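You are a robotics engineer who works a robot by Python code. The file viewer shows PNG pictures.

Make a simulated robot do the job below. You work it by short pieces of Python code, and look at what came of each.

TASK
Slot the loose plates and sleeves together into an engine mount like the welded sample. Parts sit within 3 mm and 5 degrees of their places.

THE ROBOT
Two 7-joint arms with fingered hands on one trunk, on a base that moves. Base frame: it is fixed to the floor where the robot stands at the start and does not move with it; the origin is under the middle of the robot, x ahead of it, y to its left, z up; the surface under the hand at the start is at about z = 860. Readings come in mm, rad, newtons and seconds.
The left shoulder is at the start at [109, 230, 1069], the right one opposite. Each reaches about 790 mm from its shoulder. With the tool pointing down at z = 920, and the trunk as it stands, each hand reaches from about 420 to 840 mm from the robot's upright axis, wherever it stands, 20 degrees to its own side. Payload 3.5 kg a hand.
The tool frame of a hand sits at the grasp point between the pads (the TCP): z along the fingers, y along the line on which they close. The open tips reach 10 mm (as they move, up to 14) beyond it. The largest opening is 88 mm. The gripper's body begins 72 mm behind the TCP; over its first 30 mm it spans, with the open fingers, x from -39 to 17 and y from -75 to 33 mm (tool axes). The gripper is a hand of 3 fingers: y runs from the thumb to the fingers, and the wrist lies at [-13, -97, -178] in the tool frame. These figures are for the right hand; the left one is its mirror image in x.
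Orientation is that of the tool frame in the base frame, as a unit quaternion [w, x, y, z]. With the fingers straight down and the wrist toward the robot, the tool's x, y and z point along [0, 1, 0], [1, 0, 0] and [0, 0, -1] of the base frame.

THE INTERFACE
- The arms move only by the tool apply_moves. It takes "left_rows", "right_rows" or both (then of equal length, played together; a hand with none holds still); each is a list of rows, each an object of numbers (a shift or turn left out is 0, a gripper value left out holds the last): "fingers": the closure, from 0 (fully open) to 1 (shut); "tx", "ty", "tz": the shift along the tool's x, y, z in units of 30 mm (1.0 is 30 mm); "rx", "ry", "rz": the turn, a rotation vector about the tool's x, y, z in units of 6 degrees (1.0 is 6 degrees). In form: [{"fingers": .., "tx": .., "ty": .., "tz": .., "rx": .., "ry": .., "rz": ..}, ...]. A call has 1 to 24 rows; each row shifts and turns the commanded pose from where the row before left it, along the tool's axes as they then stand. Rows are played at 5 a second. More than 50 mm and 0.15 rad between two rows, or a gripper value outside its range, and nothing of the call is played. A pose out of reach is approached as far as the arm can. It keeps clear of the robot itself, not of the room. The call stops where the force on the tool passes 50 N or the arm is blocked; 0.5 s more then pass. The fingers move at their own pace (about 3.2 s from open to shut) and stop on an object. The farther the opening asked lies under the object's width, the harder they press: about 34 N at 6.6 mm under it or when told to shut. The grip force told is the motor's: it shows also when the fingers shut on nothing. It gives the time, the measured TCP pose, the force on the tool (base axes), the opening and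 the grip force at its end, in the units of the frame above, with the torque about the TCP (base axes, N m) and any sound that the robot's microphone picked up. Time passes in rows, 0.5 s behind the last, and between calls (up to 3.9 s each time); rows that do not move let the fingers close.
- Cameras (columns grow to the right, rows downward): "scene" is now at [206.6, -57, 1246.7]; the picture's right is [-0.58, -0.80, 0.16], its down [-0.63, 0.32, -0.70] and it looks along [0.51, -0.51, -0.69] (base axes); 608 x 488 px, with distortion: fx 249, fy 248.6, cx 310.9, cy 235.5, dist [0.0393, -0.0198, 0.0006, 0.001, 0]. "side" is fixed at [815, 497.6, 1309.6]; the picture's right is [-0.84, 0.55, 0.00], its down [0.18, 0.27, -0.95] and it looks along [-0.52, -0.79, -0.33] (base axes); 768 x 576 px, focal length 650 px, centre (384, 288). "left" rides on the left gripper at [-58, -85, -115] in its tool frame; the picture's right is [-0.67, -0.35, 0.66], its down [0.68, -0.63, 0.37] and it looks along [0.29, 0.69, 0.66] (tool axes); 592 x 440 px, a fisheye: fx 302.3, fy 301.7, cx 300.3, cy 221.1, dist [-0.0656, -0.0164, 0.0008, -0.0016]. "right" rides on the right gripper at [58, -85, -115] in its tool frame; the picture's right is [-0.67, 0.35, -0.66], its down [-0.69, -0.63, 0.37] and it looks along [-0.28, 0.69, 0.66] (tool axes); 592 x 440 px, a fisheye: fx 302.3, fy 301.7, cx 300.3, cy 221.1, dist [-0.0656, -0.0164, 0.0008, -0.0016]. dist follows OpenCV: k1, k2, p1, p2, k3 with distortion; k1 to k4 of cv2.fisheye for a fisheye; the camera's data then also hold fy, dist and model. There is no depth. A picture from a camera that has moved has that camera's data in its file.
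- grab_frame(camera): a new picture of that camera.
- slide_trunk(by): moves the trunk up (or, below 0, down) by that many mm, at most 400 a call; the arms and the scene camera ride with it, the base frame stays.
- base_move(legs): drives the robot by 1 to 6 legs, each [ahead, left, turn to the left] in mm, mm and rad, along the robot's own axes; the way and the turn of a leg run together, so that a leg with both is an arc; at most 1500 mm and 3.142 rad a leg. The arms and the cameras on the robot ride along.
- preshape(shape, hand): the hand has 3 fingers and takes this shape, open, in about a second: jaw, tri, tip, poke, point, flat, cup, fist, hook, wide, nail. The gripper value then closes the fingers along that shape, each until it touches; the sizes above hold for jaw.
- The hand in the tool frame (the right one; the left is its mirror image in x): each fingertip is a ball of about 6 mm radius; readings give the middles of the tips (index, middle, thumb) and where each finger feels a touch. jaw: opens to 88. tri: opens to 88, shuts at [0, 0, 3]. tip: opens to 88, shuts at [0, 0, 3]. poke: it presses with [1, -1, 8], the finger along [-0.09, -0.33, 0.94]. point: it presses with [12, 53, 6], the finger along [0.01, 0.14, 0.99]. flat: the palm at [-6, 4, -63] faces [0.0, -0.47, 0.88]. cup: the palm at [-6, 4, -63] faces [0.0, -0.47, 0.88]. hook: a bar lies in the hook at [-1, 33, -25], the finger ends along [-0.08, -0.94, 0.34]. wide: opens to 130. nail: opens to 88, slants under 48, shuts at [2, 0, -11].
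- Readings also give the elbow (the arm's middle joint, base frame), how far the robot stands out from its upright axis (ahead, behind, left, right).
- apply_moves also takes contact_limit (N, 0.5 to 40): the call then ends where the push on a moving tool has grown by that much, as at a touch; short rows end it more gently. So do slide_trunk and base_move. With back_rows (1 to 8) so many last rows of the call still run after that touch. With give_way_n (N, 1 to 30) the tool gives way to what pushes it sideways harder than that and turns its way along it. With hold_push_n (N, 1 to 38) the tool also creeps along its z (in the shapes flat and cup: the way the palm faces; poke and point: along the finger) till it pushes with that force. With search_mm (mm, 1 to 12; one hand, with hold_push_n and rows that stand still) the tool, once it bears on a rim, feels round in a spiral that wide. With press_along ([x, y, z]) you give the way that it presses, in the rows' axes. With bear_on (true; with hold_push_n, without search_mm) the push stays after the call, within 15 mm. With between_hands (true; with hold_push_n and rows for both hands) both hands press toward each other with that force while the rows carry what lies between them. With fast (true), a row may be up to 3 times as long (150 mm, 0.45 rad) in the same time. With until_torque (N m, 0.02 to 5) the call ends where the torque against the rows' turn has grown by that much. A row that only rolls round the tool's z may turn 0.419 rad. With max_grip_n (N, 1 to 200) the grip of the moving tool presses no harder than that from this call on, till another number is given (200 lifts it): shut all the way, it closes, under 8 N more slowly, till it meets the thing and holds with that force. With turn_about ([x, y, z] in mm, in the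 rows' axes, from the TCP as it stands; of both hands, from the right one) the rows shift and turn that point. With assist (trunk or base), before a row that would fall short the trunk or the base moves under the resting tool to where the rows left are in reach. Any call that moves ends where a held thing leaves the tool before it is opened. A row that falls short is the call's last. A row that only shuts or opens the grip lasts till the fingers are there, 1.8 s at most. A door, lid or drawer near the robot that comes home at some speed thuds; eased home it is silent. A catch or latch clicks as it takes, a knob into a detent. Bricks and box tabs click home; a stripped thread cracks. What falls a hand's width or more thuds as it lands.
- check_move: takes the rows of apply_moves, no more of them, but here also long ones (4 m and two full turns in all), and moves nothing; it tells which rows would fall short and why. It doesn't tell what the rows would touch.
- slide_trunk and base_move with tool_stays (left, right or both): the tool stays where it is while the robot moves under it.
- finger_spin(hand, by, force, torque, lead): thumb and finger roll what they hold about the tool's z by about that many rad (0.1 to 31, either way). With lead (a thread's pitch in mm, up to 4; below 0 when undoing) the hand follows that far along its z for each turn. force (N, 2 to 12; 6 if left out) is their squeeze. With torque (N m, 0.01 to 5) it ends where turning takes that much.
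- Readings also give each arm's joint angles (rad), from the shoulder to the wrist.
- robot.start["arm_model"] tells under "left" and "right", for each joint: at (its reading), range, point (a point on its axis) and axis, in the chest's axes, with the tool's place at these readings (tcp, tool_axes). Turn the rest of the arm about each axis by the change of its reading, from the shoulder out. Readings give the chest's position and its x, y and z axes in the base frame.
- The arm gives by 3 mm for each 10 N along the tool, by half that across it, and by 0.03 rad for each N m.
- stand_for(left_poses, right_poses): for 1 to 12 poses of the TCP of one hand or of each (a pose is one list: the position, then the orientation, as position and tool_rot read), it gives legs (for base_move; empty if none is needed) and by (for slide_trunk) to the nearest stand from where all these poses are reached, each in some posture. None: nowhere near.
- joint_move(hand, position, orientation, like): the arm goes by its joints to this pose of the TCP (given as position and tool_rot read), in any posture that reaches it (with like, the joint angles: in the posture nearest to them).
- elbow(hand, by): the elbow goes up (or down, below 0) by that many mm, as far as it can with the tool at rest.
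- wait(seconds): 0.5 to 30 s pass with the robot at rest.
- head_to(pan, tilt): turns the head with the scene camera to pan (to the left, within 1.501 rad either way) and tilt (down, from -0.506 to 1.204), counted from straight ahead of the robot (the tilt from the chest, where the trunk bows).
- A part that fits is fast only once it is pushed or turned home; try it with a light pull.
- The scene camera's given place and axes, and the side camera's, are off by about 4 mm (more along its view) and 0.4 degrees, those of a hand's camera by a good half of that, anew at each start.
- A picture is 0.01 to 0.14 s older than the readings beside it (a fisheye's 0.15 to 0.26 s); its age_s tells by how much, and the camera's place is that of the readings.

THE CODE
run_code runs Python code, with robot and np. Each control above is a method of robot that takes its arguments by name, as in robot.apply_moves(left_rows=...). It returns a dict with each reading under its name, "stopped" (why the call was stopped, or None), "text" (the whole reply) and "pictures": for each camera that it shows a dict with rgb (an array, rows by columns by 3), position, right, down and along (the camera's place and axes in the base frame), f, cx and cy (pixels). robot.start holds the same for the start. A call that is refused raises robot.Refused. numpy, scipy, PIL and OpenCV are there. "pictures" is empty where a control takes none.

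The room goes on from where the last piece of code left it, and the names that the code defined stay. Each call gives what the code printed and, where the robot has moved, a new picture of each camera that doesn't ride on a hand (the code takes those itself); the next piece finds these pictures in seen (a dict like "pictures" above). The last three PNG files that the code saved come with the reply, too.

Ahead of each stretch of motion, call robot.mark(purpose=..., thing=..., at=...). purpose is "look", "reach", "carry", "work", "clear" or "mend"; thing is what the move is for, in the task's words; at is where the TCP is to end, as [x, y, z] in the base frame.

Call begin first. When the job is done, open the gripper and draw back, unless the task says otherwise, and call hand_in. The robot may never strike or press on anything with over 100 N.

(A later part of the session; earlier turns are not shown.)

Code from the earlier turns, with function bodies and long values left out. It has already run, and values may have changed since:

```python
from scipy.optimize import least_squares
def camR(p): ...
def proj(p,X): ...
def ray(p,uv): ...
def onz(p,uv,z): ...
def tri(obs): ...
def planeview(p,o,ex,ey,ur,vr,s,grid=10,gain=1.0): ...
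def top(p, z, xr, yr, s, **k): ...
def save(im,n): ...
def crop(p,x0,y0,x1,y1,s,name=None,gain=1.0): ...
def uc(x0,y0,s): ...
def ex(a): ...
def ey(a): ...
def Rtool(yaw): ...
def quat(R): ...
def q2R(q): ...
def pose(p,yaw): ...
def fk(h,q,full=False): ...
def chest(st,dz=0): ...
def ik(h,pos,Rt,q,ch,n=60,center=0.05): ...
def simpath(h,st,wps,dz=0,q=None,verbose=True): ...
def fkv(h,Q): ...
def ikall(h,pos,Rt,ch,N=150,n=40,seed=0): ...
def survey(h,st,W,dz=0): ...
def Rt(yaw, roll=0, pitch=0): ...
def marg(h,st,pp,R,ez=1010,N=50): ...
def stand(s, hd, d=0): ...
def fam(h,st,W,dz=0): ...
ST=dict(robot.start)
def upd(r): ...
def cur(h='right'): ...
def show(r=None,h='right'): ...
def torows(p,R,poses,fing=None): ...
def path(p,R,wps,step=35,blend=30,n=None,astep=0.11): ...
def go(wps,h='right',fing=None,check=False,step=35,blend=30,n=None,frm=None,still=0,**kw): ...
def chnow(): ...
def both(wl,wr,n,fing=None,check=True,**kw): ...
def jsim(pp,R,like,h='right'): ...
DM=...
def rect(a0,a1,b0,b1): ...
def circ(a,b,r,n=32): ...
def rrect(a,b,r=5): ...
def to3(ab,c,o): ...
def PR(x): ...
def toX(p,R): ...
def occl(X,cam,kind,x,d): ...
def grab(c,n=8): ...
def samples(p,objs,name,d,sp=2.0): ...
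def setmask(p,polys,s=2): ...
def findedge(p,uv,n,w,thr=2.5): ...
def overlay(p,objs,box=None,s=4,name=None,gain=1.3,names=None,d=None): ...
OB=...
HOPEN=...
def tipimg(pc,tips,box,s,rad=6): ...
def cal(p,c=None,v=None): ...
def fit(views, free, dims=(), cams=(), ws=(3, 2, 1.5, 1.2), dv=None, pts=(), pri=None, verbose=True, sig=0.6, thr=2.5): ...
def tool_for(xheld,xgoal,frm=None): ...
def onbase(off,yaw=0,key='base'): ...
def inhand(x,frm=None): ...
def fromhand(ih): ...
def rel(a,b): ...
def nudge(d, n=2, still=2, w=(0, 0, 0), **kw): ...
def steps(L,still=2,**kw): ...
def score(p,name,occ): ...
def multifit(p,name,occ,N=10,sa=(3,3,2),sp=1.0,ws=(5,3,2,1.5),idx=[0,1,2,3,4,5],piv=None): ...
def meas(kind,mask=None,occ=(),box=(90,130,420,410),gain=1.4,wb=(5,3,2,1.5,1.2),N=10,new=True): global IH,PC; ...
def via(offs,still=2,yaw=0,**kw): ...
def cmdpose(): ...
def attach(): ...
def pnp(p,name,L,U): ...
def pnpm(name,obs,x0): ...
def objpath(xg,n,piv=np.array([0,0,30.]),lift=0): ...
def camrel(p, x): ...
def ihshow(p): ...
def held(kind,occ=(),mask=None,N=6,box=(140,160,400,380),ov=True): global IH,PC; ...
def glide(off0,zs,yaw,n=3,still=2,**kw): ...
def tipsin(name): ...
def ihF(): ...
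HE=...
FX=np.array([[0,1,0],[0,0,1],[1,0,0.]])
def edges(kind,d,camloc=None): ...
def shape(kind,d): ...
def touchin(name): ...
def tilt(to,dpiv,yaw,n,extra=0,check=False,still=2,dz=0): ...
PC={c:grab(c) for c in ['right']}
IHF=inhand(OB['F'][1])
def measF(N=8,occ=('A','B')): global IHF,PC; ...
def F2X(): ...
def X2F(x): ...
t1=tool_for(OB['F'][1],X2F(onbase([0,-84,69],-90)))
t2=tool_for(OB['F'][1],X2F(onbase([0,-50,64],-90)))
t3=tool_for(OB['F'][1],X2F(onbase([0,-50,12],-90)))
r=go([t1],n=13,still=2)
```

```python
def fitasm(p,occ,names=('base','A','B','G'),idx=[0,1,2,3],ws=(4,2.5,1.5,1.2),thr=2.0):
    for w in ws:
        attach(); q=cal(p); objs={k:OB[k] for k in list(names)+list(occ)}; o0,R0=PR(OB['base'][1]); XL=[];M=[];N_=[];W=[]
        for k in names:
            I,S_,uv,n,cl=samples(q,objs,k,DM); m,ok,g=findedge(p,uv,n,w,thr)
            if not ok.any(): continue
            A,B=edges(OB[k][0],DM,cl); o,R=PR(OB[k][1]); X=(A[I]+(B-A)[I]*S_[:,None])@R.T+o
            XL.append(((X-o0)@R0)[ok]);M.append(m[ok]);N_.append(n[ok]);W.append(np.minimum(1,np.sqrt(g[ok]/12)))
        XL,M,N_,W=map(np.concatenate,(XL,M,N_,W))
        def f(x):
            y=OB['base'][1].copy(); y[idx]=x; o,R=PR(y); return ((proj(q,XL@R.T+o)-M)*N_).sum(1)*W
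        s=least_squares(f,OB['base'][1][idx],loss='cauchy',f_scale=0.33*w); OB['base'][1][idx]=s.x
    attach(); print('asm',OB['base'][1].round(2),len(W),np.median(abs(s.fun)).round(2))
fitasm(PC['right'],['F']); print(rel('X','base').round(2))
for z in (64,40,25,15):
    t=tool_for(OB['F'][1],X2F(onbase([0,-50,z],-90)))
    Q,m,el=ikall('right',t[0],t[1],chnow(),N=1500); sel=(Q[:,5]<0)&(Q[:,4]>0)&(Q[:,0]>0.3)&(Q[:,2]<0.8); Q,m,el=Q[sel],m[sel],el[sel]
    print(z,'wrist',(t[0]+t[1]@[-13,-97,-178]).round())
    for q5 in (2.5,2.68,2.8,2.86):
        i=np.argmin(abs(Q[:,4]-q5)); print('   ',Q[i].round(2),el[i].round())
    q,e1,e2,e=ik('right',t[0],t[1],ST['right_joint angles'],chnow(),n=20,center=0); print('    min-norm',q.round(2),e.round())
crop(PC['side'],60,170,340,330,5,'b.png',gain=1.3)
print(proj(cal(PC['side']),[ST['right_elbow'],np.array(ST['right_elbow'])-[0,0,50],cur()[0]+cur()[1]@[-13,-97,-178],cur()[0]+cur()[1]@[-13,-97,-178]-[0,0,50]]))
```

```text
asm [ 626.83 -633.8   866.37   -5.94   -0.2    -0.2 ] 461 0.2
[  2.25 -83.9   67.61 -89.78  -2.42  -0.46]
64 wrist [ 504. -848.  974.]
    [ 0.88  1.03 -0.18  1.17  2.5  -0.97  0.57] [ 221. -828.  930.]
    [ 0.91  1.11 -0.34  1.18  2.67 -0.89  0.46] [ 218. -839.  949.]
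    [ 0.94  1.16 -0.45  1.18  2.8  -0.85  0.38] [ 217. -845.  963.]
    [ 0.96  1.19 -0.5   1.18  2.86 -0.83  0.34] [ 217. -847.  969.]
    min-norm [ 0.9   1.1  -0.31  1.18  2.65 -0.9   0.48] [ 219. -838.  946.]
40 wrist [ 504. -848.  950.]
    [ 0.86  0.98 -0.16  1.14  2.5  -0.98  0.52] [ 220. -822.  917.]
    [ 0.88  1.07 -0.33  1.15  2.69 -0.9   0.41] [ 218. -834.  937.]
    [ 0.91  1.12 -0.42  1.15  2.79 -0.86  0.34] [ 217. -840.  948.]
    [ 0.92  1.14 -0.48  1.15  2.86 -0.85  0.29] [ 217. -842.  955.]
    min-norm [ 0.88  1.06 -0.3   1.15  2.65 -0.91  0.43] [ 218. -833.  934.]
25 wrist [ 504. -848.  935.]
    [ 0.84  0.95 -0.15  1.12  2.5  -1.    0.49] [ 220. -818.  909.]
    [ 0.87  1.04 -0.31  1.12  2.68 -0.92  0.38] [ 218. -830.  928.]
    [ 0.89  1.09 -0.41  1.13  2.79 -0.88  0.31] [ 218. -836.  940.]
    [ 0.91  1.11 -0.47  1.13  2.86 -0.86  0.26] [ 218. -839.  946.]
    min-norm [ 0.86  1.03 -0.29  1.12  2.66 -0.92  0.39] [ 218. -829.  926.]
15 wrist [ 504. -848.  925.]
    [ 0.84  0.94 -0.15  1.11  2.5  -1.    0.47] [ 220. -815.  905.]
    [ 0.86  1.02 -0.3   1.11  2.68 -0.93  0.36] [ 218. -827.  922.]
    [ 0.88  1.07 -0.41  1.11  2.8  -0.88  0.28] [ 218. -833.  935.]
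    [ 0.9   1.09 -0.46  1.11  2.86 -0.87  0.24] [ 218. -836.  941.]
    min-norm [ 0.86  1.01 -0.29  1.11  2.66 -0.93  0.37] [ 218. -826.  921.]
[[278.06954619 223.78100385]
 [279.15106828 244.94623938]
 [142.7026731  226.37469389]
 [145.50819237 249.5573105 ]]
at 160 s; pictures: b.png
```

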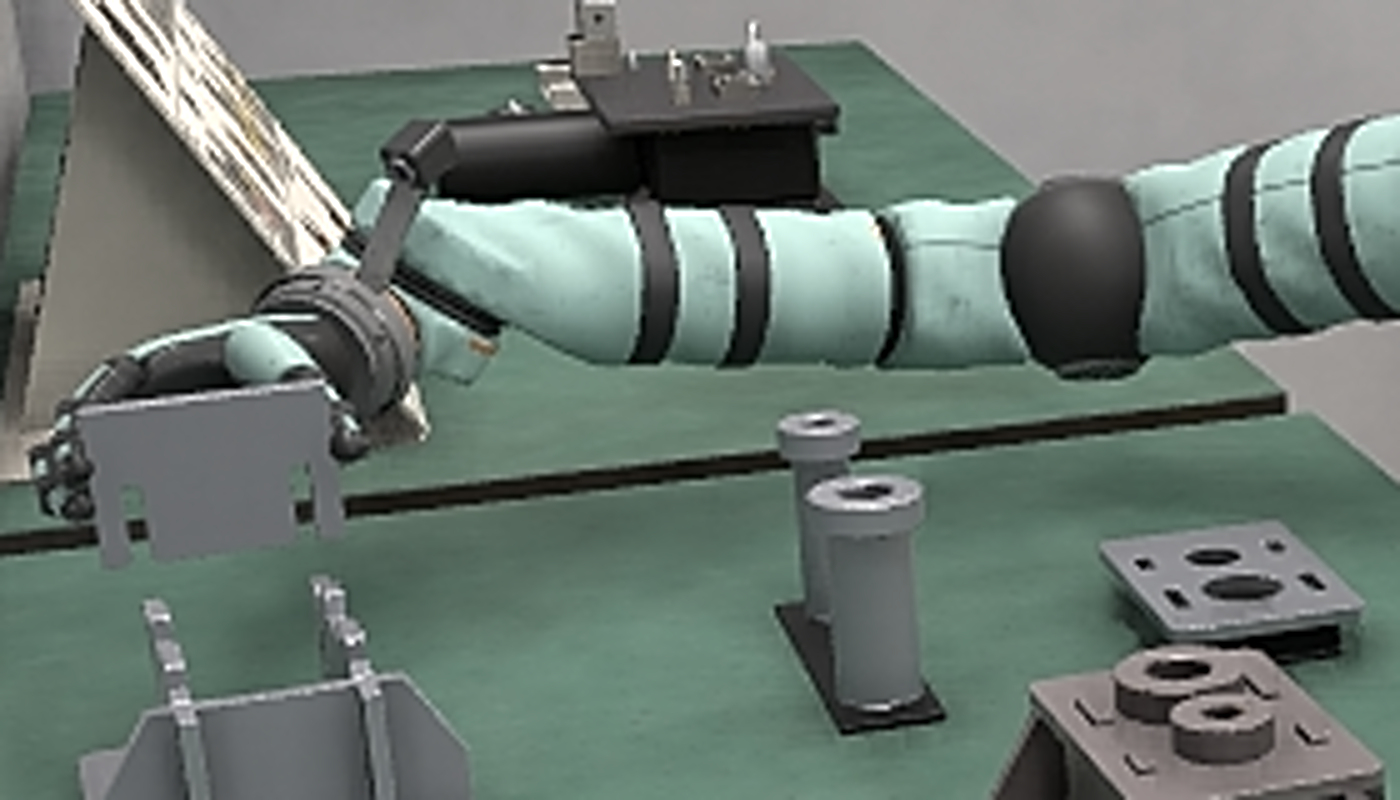

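```python
print(ST['chest position'],ST['chest axes'],ST['trunk travel left (down, up)'])
r=upd(robot.slide_trunk(by=70,tool_stays='right')); show(); print(ST['chest position'],ST['chest axes'],ST['trunk travel left (down, up)'],r.get('right_touch'))
def measP(N=6):
    measF(N,occ=('A','B')); fitasm(PC['right'],['F']); OB['X']=['plain',F2X()]; print('REL',rel('X','base').round(2),ST.get('right_mean force'))
    overlay(PC['right'],{k:OB[k] for k in ['F','base','A','B','G']},(130,160,440,440),4,'a.png')
    overlay(PC['side'],{k:OB[k] for k in ['F','A','B','G']},(60,220,170,360),7,'b.png')
assert r['stopped'] is None
OB['F'][1]=fromhand(IHF); OB['X']=['plain',F2X()]
t=tool_for(OB['X'][1],onbase([0,-52,65],-90)); r=go([t],n=6,still=2); measP()
```

```text
[-8.4, -371.2, 1046.8] [[0.9621, 0.0132, -0.2722], [-0.0136, 0.9999, 0.0004], [0.2722, 0.0033, 0.9622]] [-133.0, 322.0]
t 161.6 stop None pos [ 623.1 -716.7  969. ] yaw -7.2 zax [ 0.121  0.981 -0.153] F [-0.7, -1.1, -1.9] T [0.02, -0.02, -0.04] gap 74.9 grip 11.6 
   q [0.951, 0.89, -0.326, 0.695, 2.7, -1.189, 0.284] elbow [228.5, -796.2, 1016.1] tips [[4.1, 44.5, 3.4], [-8.2, 45.4, 2.4], [-0.1, -44.8, 2.0]]
[-39.1, -371.5, 1124.9] [[0.9852, 0.0135, -0.171], [-0.0136, 0.9999, 0.0002], [0.171, 0.0021, 0.9853]] [-203.0, 252.0] [[4.6, 41.1, 1.1], [-9.0, 41.0, 2.6], [0.5, -40.7, -2.6]]
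t 163.3 stop None pos [ 620.4 -684.1  968.2] yaw -7.1 zax [ 0.123  0.986 -0.11 ] F [0.1, 0.6, -3.1] T [-0.02, -0.02, 0.01] gap 74.9 grip 12.5 
   q [0.867, 0.794, -0.133, 0.843, 2.487, -1.133, 0.363] elbow [218.3, -783.3, 986.8] tips [[4.1, 44.5, 3.4], [-8.2, 45.4, 2.4], [-0.1, -44.8, 2.0]]
scores [0.76, 0.75, 0.75, 0.75, 0.75, 0.28]
res [(0, 'F', 224, 0.07)]
F [ 619.83 -686.24  961.3    -6.11   -0.53   89.03] sd [0.18 0.22 0.14 0.16 0.09 0.21]
IN HAND [-5.84 -1.35 -1.48] [0.76 1.02 5.48]
([[42.3, 10.0, -2.7], [41.5, -3.9, -3.6], [-39.6, 6.7, -0.8]], [[46.1, 8.9, -4.9], [46.8, -3.3, -2.7], [-43.3, 5.9, -4.8]]) 
bottom corners [[579.3, -682.4, 930.9], [579.9, -676.4, 930.8], [660.8, -691.1, 931.7], [661.5, -685.2, 931.6]]
asm [ 627.36 -633.59  864.8    -5.94   -0.2    -0.2 ] 501 0.19
REL [ -1.53 -50.89  66.28 -90.18  -0.78   0.33] [0.31, 0.11, -1.85]
at 163 s; pictures: scene, side, a.png, b.png
```

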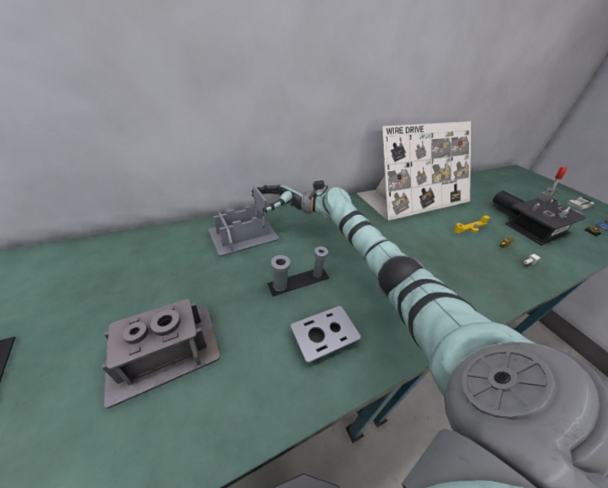

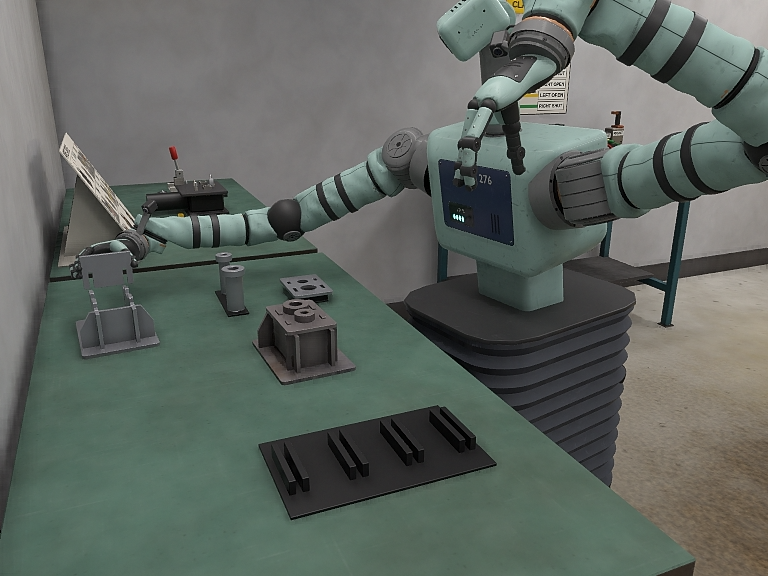

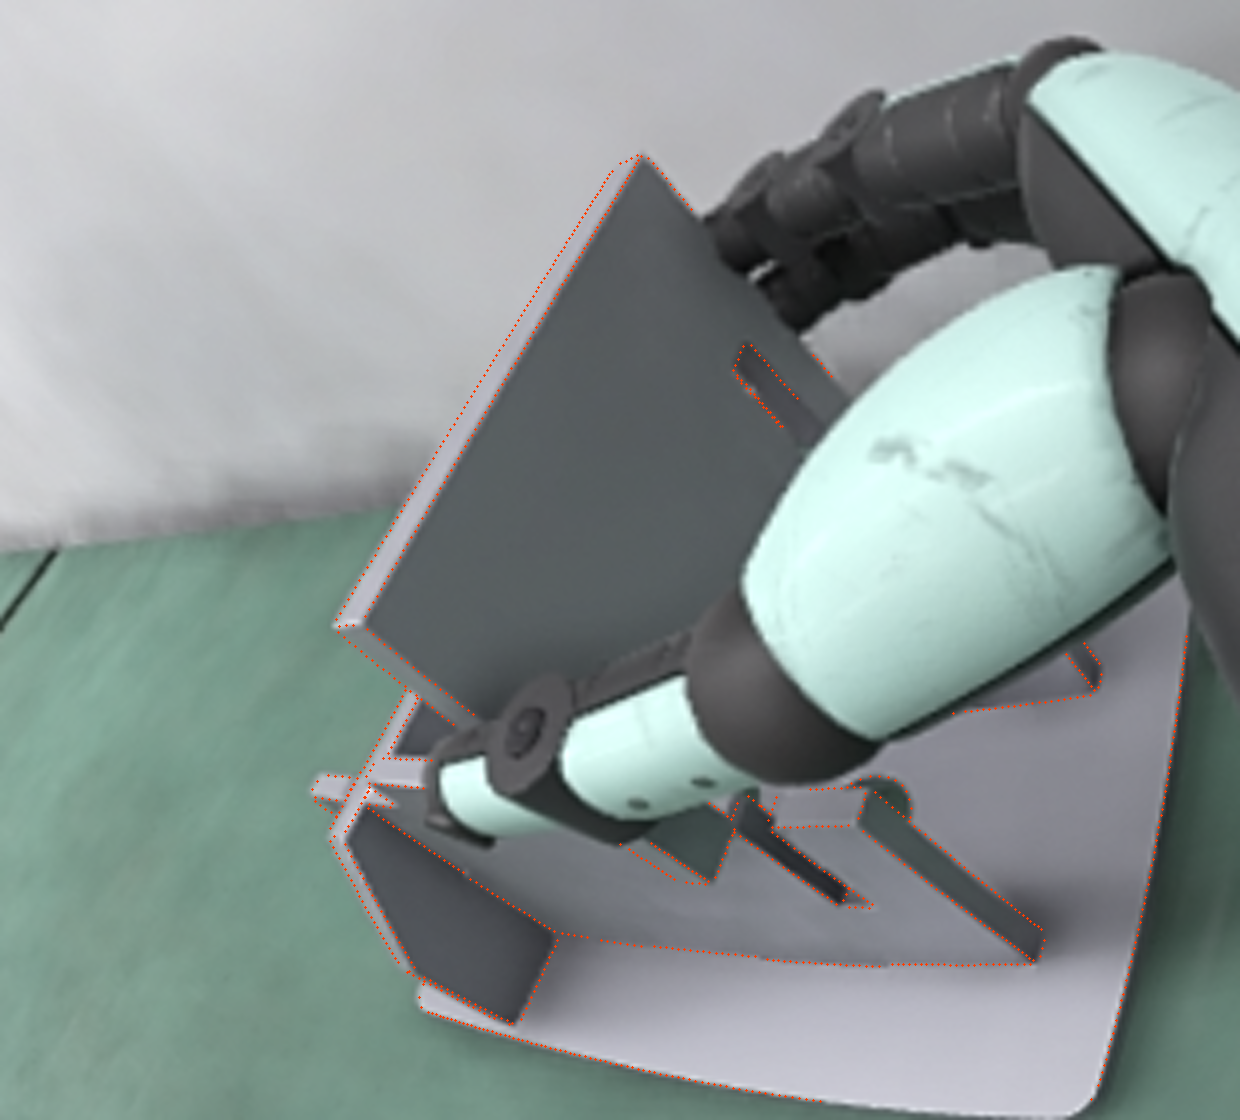

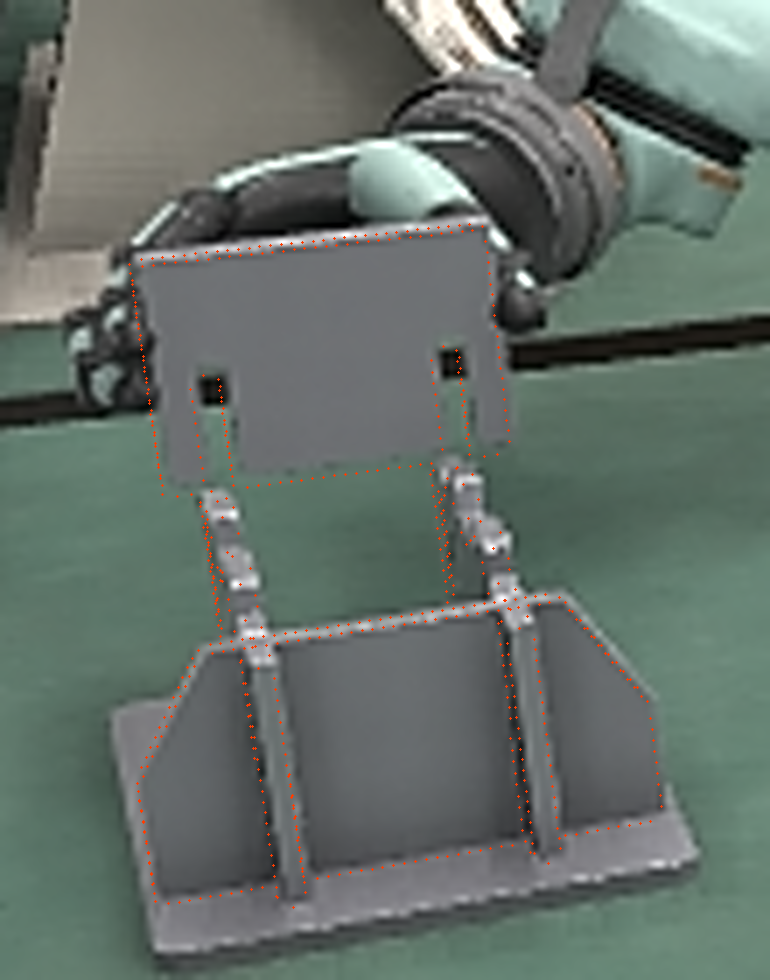

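```python
robot.mark(purpose='work',thing='plain cross plate into the side plates\' notches',at=[622,-683,915])
r=glide([-0.1,-50.3,64],[62,59.5,56,52],-90,n=2,contact_limit=3); measP(4)
```

```text
t 165.1 stop None pos [ 622.8 -683.7  954.9] yaw -7.1 zax [ 0.122  0.988 -0.096] F [0.0, 0.1, -2.3] T [0.01, -0.03, -0.01] gap 74.9 grip 12.0 
   q [0.874, 0.74, -0.054, 0.784, 2.436, -1.189, 0.361] elbow [227.2, -771.2, 973.9] tips [[4.1, 44.5, 3.4], [-8.2, 45.4, 2.4], [-0.1, -44.8, 2.0]]
scores [0.78, 0.78, 0.71, 0.7]
res [(0, 'F', 230, 0.07)]
F [ 620.66 -685.45  948.64   -6.09    0.01   91.24] sd [0.18 0.22 0.14 0.16 0.09 0.2 ]
IN HAND [-5.89 -1.29 -1.24] [0.7  0.97 6.67]
([[42.7, 9.9, -2.8], [41.6, -4.4, -3.3], [-40.1, 6.8, -0.6]], [[46.0, 8.9, -4.9], [46.7, -3.2, -2.5], [-43.4, 5.8, -4.7]]) 
bottom corners [[580.0, -680.5, 918.7], [580.6, -674.5, 918.8], [661.5, -689.2, 918.6], [662.1, -683.2, 918.8]]
asm [ 626.78 -633.53  865.74   -5.96   -0.2    -0.2 ] 486 0.19
REL [ -0.51 -48.81  52.8  -90.14   1.44  -0.21] [0.06, -0.02, -2.16]
at 165 s; pictures: scene, side, a.png, b.png
```

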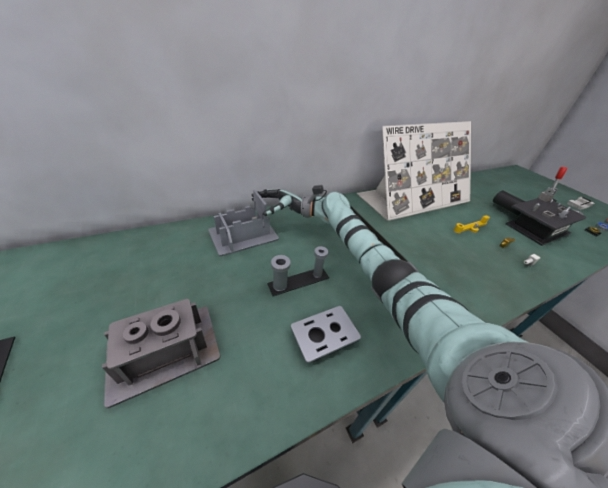

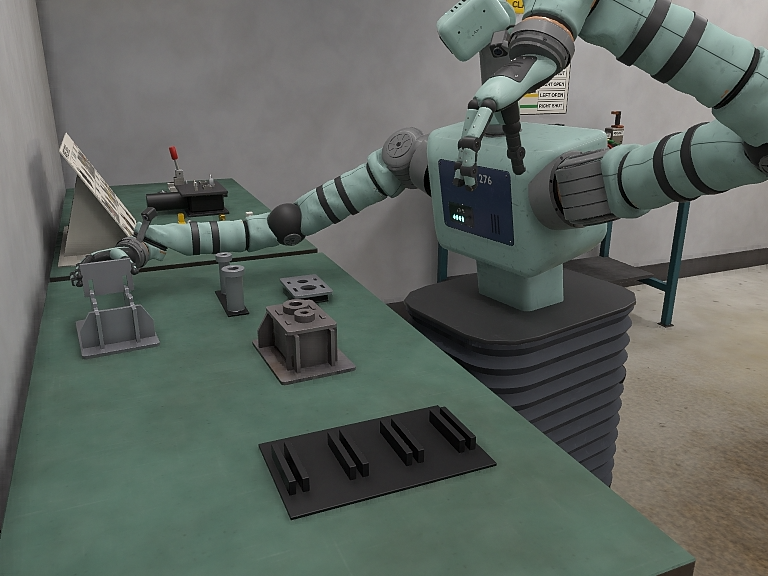

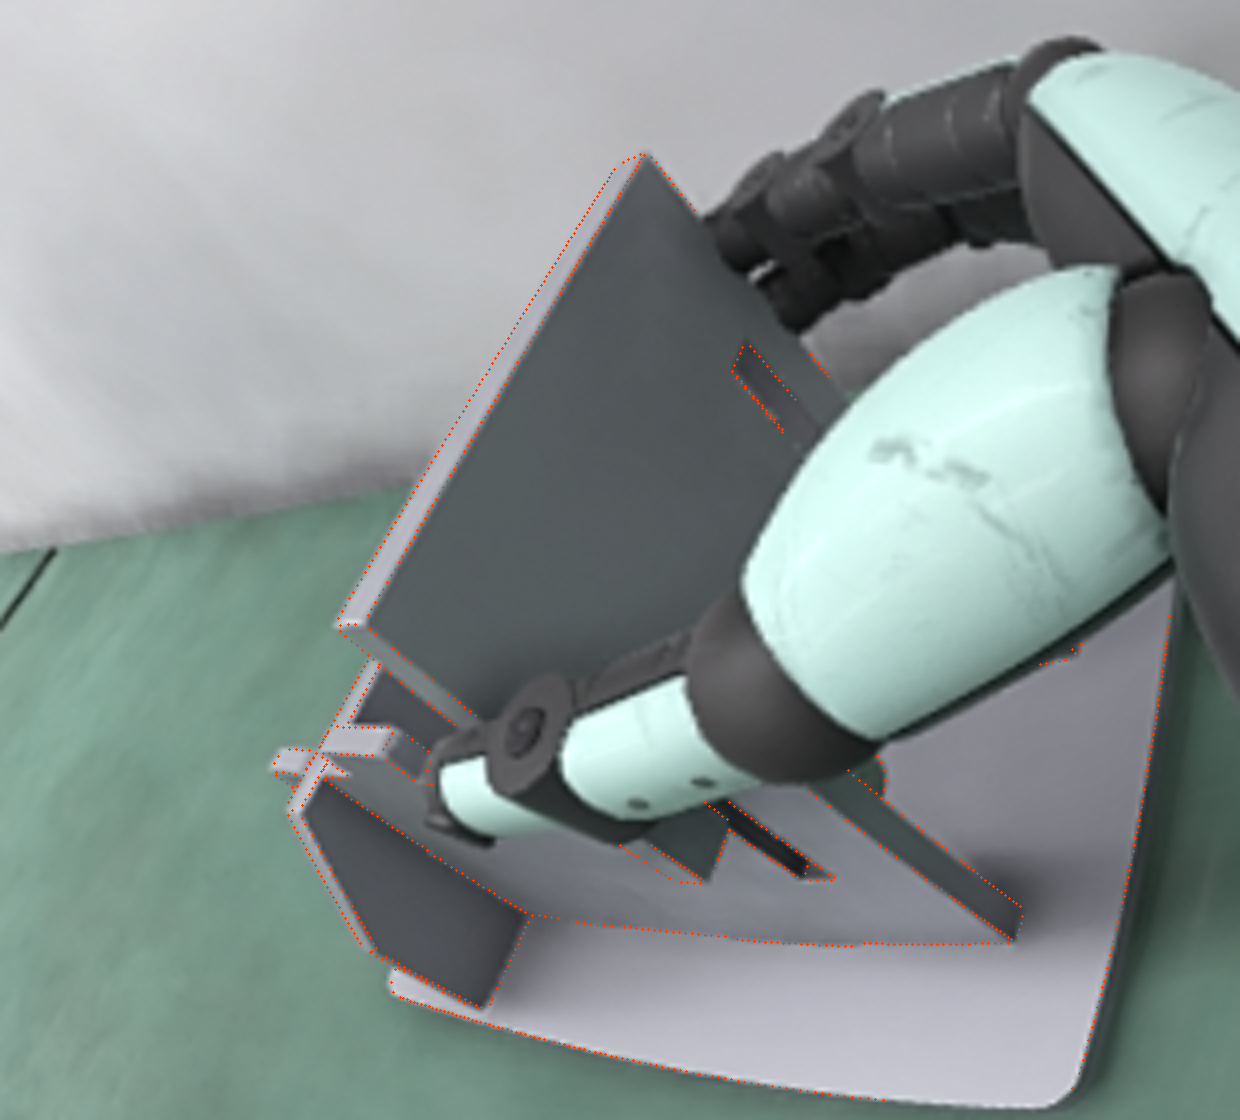

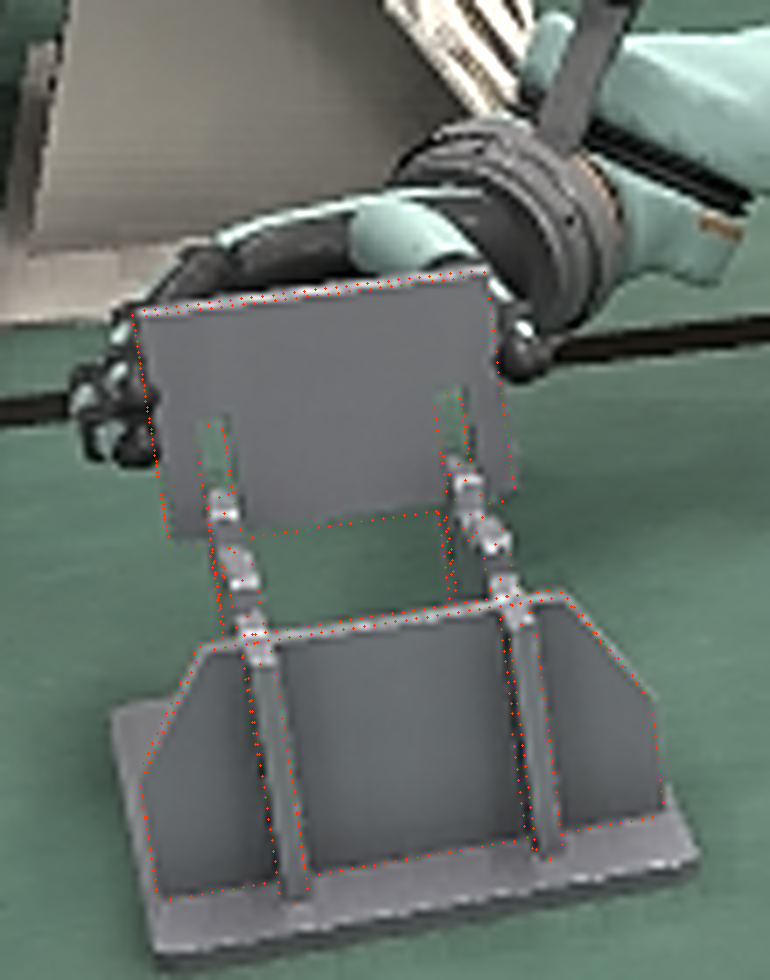

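```python
r=glide([-0.3,-49.9,45],[40.5,37,34.5],-90,n=3,contact_limit=3); measP(4)
```

```text
t 166.9 stop None pos [ 624.4 -683.8  934.7] yaw -6.6 zax [ 0.114  0.986 -0.119] F [-0.7, 1.3, -2.3] T [-0.01, 0.02, -0.04] gap 72.8 grip 11.9 
   q [0.895, 0.714, -0.047, 0.696, 2.438, -1.232, 0.297] elbow [232.1, -765.0, 979.3] tips [[6.1, 43.5, 1.9], [-8.2, 45.4, 2.4], [-0.1, -44.8, 2.0]]
scores [0.81, 0.72, 0.72, 0.72]
res [(0, 'F', 213, 0.08)]
F [ 620.17 -684.73  929.62   -5.65   -0.56   90.59] sd [0.17 0.21 0.14 0.18 0.09 0.21]
IN HAND [-5.65 -1.62 -1.43] [1.12 0.86 7.51]
([[43.2, 10.9, -2.9], [42.9, -4.9, -3.3], [-39.2, 5.7, -1.7]], [[45.4, 10.4, -4.1], [47.0, -3.8, -2.7], [-43.0, 5.8, -4.9]]) 
bottom corners [[579.7, -680.4, 899.2], [580.3, -674.4, 899.3], [661.3, -688.5, 900.0], [661.9, -682.5, 900.1]]
asm [ 626.28 -633.02  865.46   -5.9    -0.2    -0.2 ] 583 0.29
REL [ -0.36 -48.87  34.03 -89.75   0.79   0.36] [-0.08, 0.64, -2.0]
at 167 s; pictures: scene, side, a.png, b.png
```

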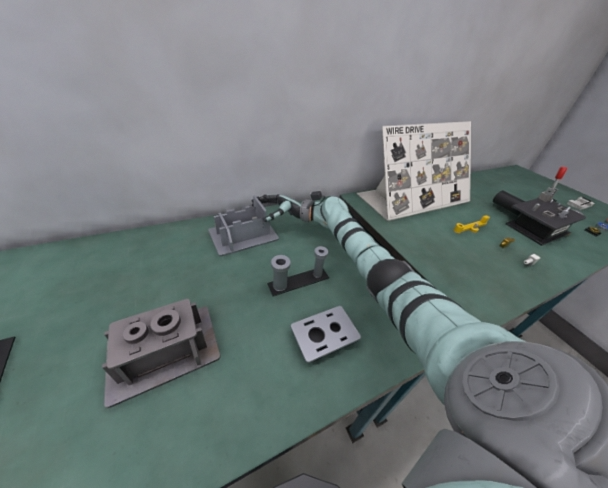

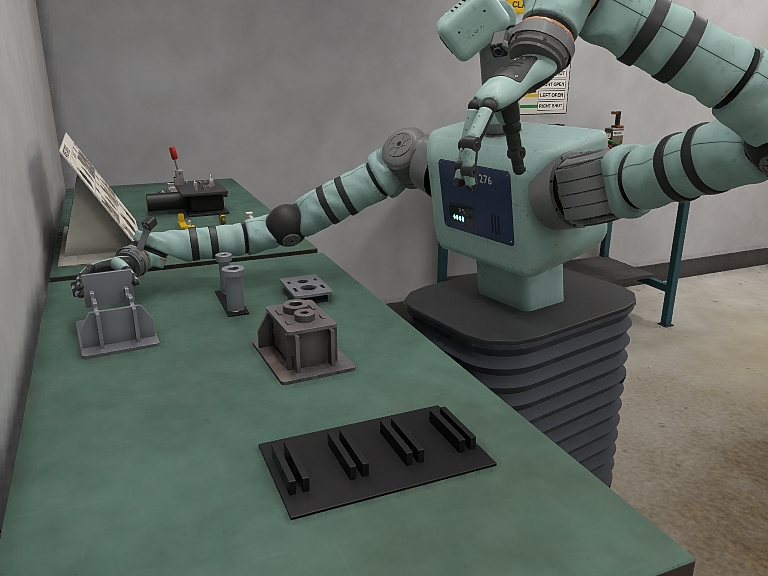

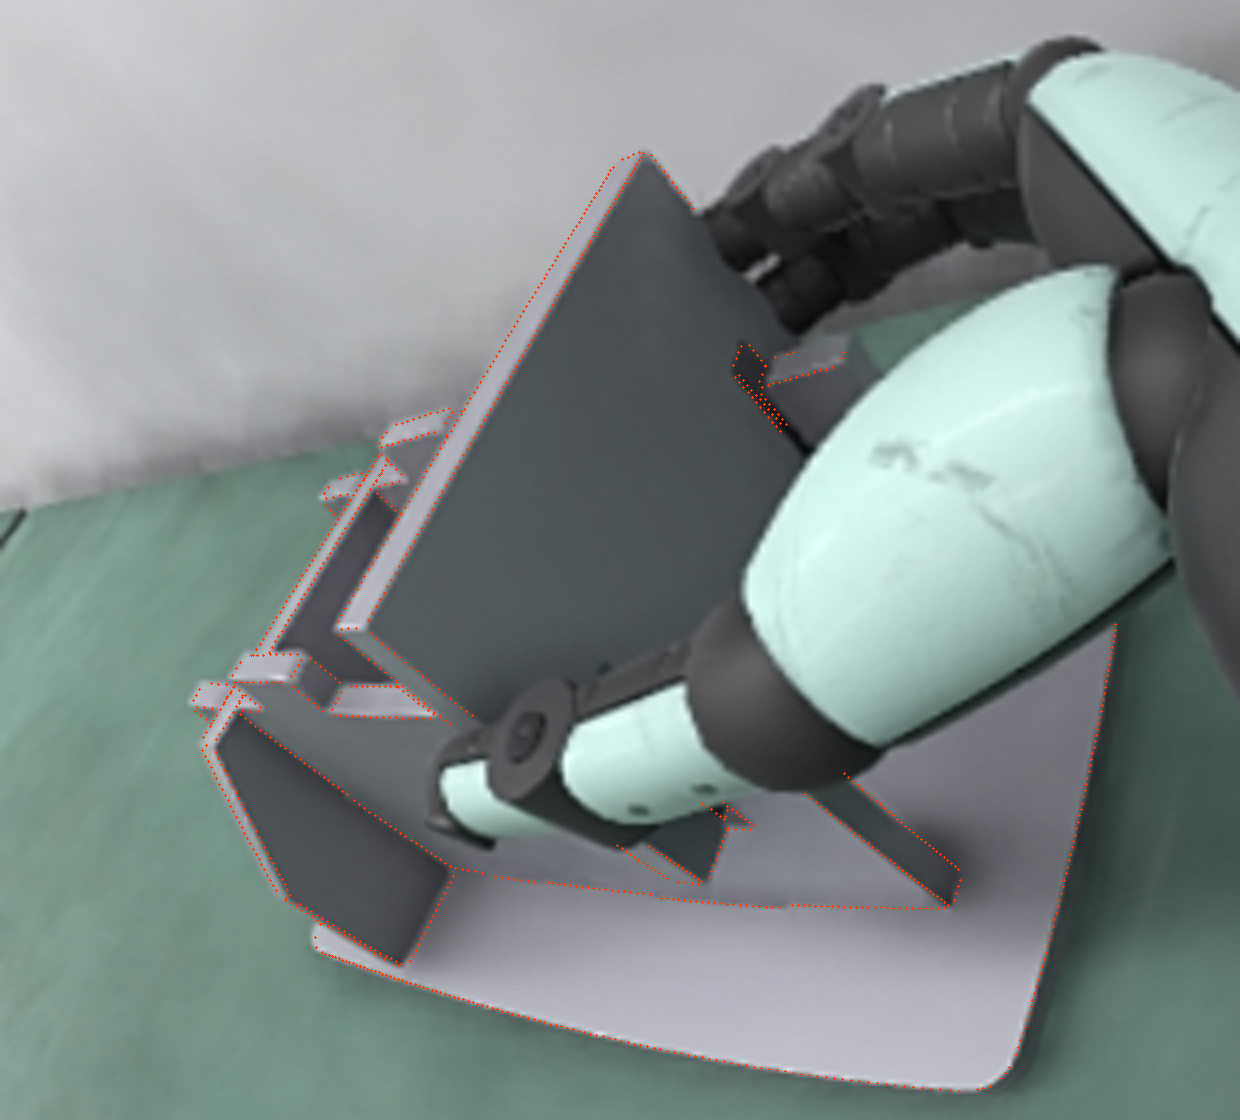

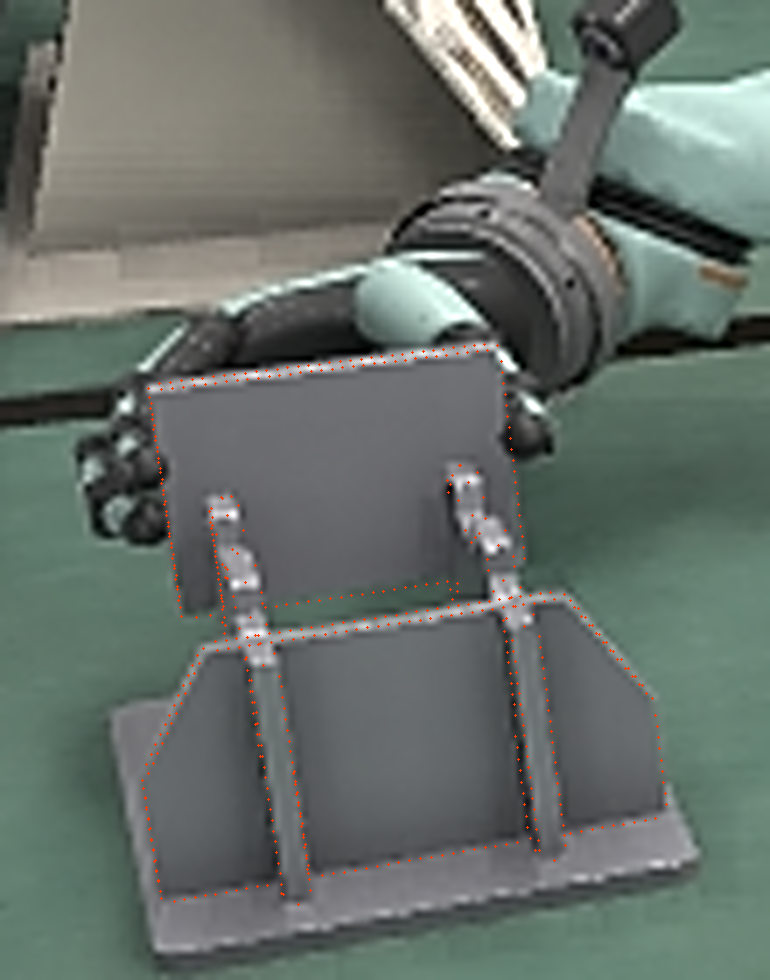

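```python
r=glide([-0.25,-49.5,32.5],[31,29.5,28,26,23.5,21],-90,n=1,contact_limit=3); measP(4); print('wrist',cur()[0]+cur()[1]@[-13,-97,-178])
```

```text
t 168.9 stop None pos [ 623.5 -684.7  921.4] yaw -7.2 zax [ 0.122  0.983 -0.138] F [1.0, 1.0, -1.8] T [0.02, -0.02, -0.04] gap 74.1 grip 11.5 
   q [0.897, 0.703, -0.042, 0.667, 2.428, -1.232, 0.265] elbow [229.7, -765.1, 976.2] tips [[5.3, 44.0, 2.6], [-8.2, 45.4, 2.4], [-0.1, -44.8, 2.0]]
scores [0.64, 0.64, 0.64, 0.63]
res [(0, 'F', 184, 0.07)]
F [ 622.43 -685.73  916.32   -6.04    0.     89.03] sd [0.19 0.22 0.15 0.2  0.11 0.24]
IN HAND [-5.24 -1.15 -1.02] [0.64 0.99 6.91]
([[42.2, 10.2, -2.3], [41.7, -4.9, -3.0], [-39.6, 6.7, -1.7]], [[45.3, 9.6, -4.0], [46.6, -3.8, -2.2], [-43.5, 5.1, -4.4]]) 
bottom corners [[581.6, -681.9, 886.3], [582.2, -676.0, 886.2], [663.1, -690.6, 886.3], [663.8, -684.6, 886.2]]
asm [ 627.37 -633.36  865.01   -5.93   -0.2    -0.2 ] 598 0.29
REL [  0.58 -50.19  21.09 -90.1   -0.77  -0.2 ] [0.47, 1.78, -1.84]
wrist [ 505.16949601 -849.31796819  934.0813397 ]
at 169 s; pictures: scene, side, a.png, b.png
```

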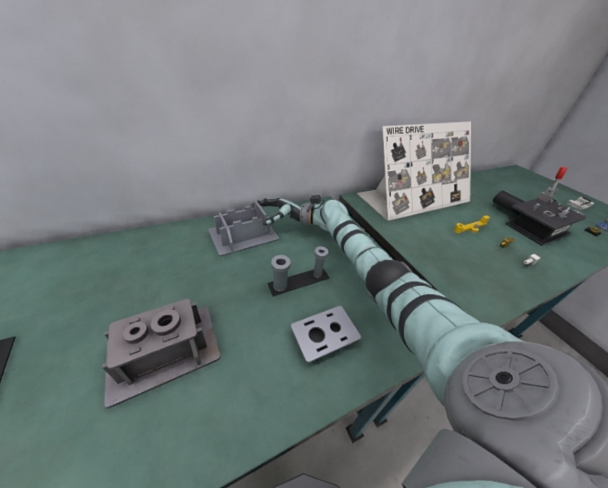

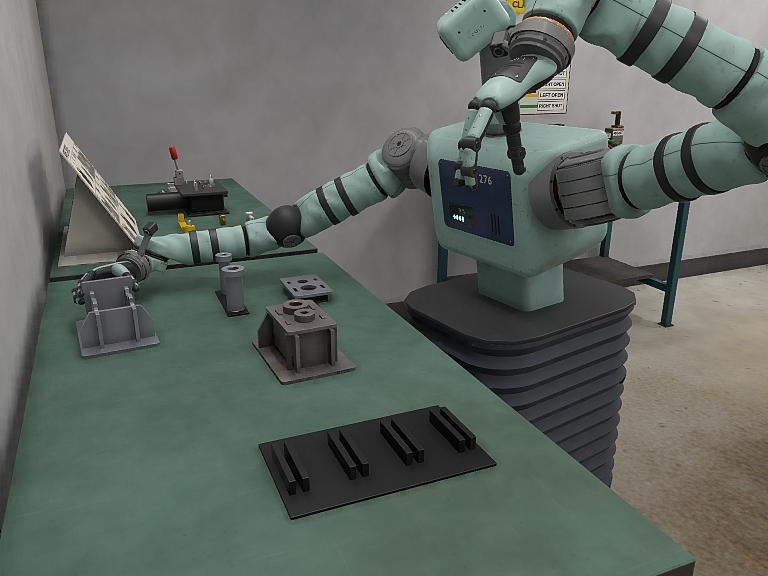

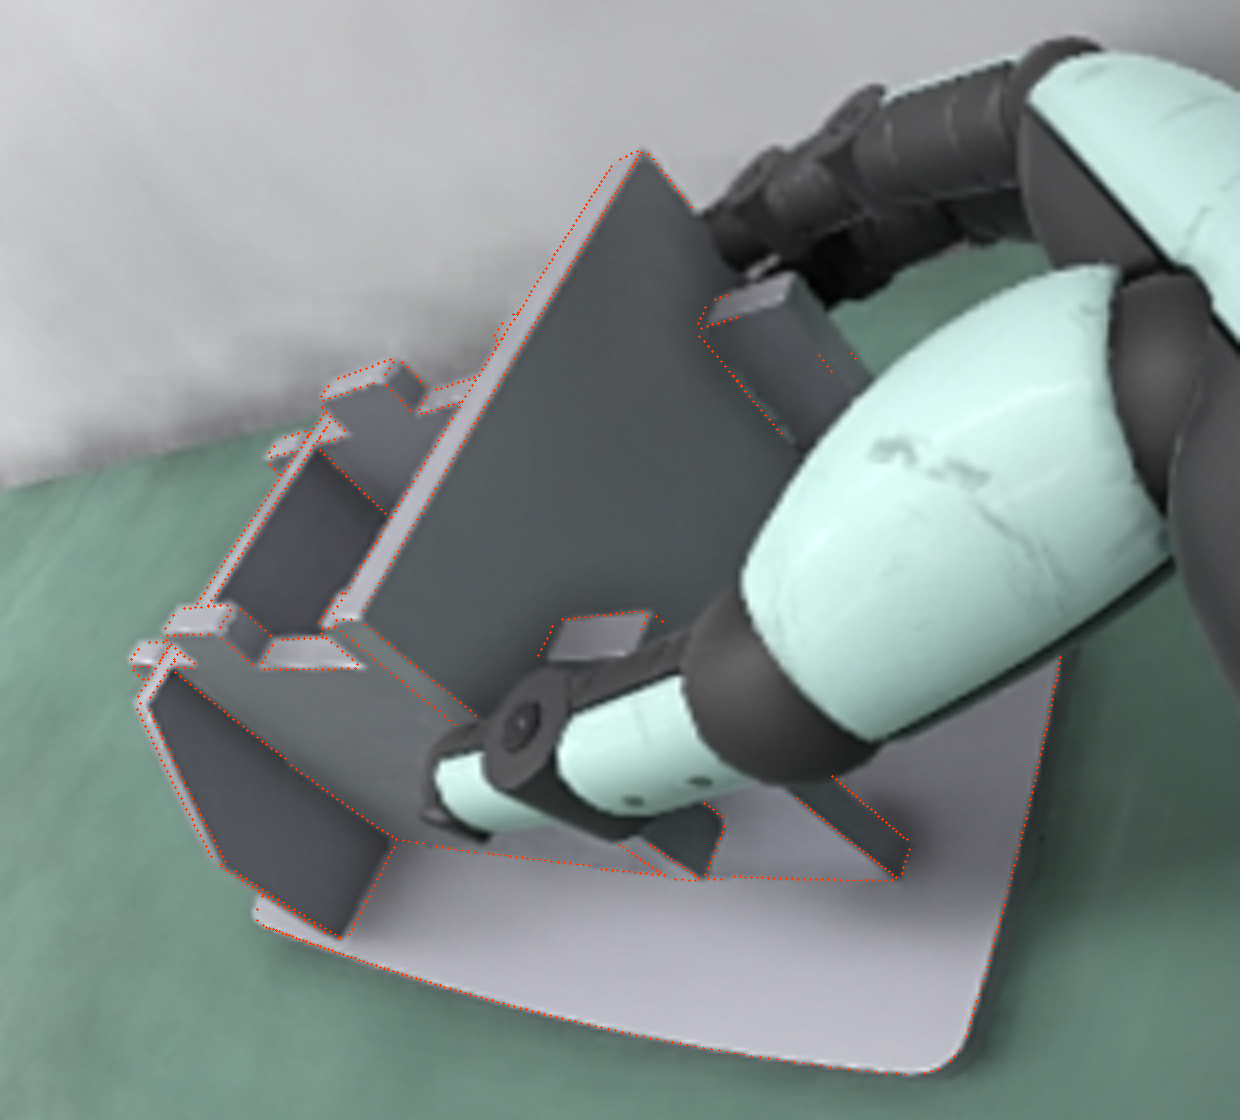

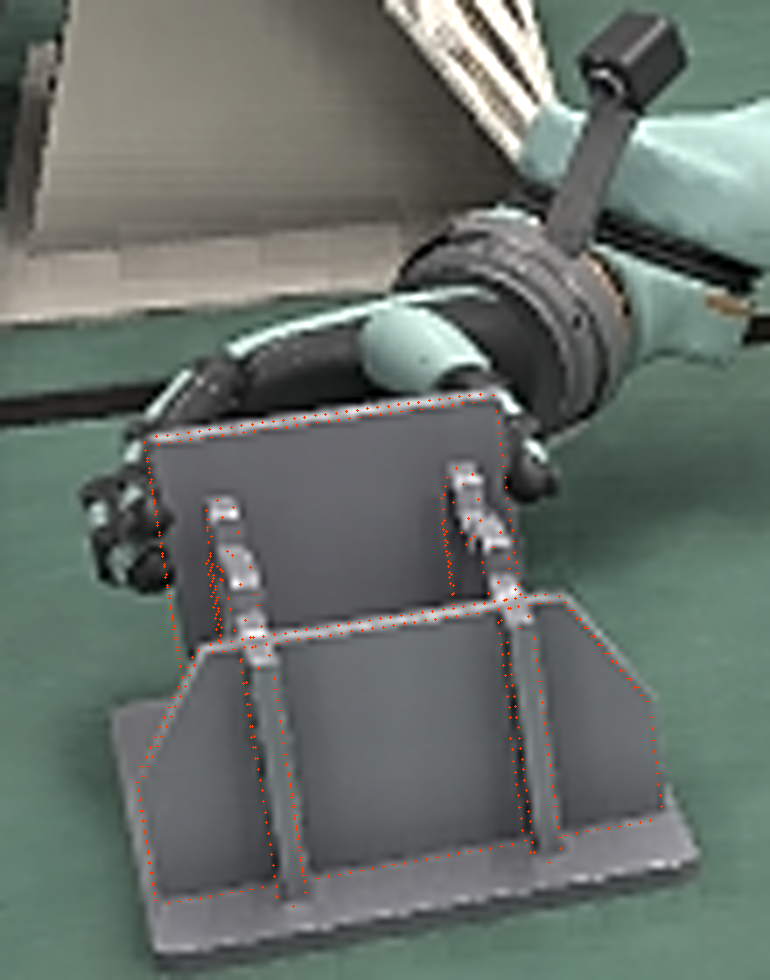

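```python
r=steps([[0,0.5,-3,-1,0,0],[0,0.3,-4,-1.2,0,0],[0,0,-4,-1.2,0,0],[0,0,-4,-1,0,0],[0,0,-3,-0.6,0,0],[0,0,-2.5],[0,0,-1.5],[0,0,-1.5]],contact_limit=5); measP(4); print('wrist',cur()[0]+cur()[1]@[-13,-97,-178])
```

```text
t 171.1 stop None pos [ 623.7 -683.8  900.3] yaw -7.0 zax [ 0.116  0.969 -0.22 ] F [-0.8, -0.9, 1.5] T [0.01, -0.07, 0.04] gap 74.6 grip 12.0 
   q [0.913, 0.696, -0.066, 0.62, 2.375, -1.227, 0.215] elbow [235.5, -759.1, 979.6] tips [[6.8, 44.3, 3.7], [-8.2, 45.4, 2.4], [-0.1, -44.8, 2.0]]
scores [0.51, 0.27, 0.26, 0.23]
res [(0, 'F', 141, 0.15)]
F [ 620.51 -686.08  898.23   -4.69    0.85   87.17] sd [0.21 0.3  0.26 0.19 0.13 0.29]
IN HAND [-1.75 -2.4  -2.94] [0.38 2.31 9.87]
([[43.6, 6.8, -2.8], [43.4, -7.7, -2.6], [-38.1, 2.2, -2.9]], [[47.0, 7.3, -6.1], [47.9, -7.2, -2.2], [-42.2, 0.8, -6.9]]) 
bottom corners [[579.1, -684.2, 868.9], [579.6, -678.2, 868.6], [660.8, -690.9, 867.7], [661.3, -684.9, 867.4]]
asm [ 626.6  -632.41  865.22   -5.89   -0.2    -0.2 ] 731 0.29
REL [ -1.03 -52.52   2.73 -88.75  -2.63  -1.05] [-0.13, -1.83, 1.53]
wrist [ 506.22414822 -847.22489909  927.75408178]
at 171 s; pictures: scene, side, a.png, b.png
```

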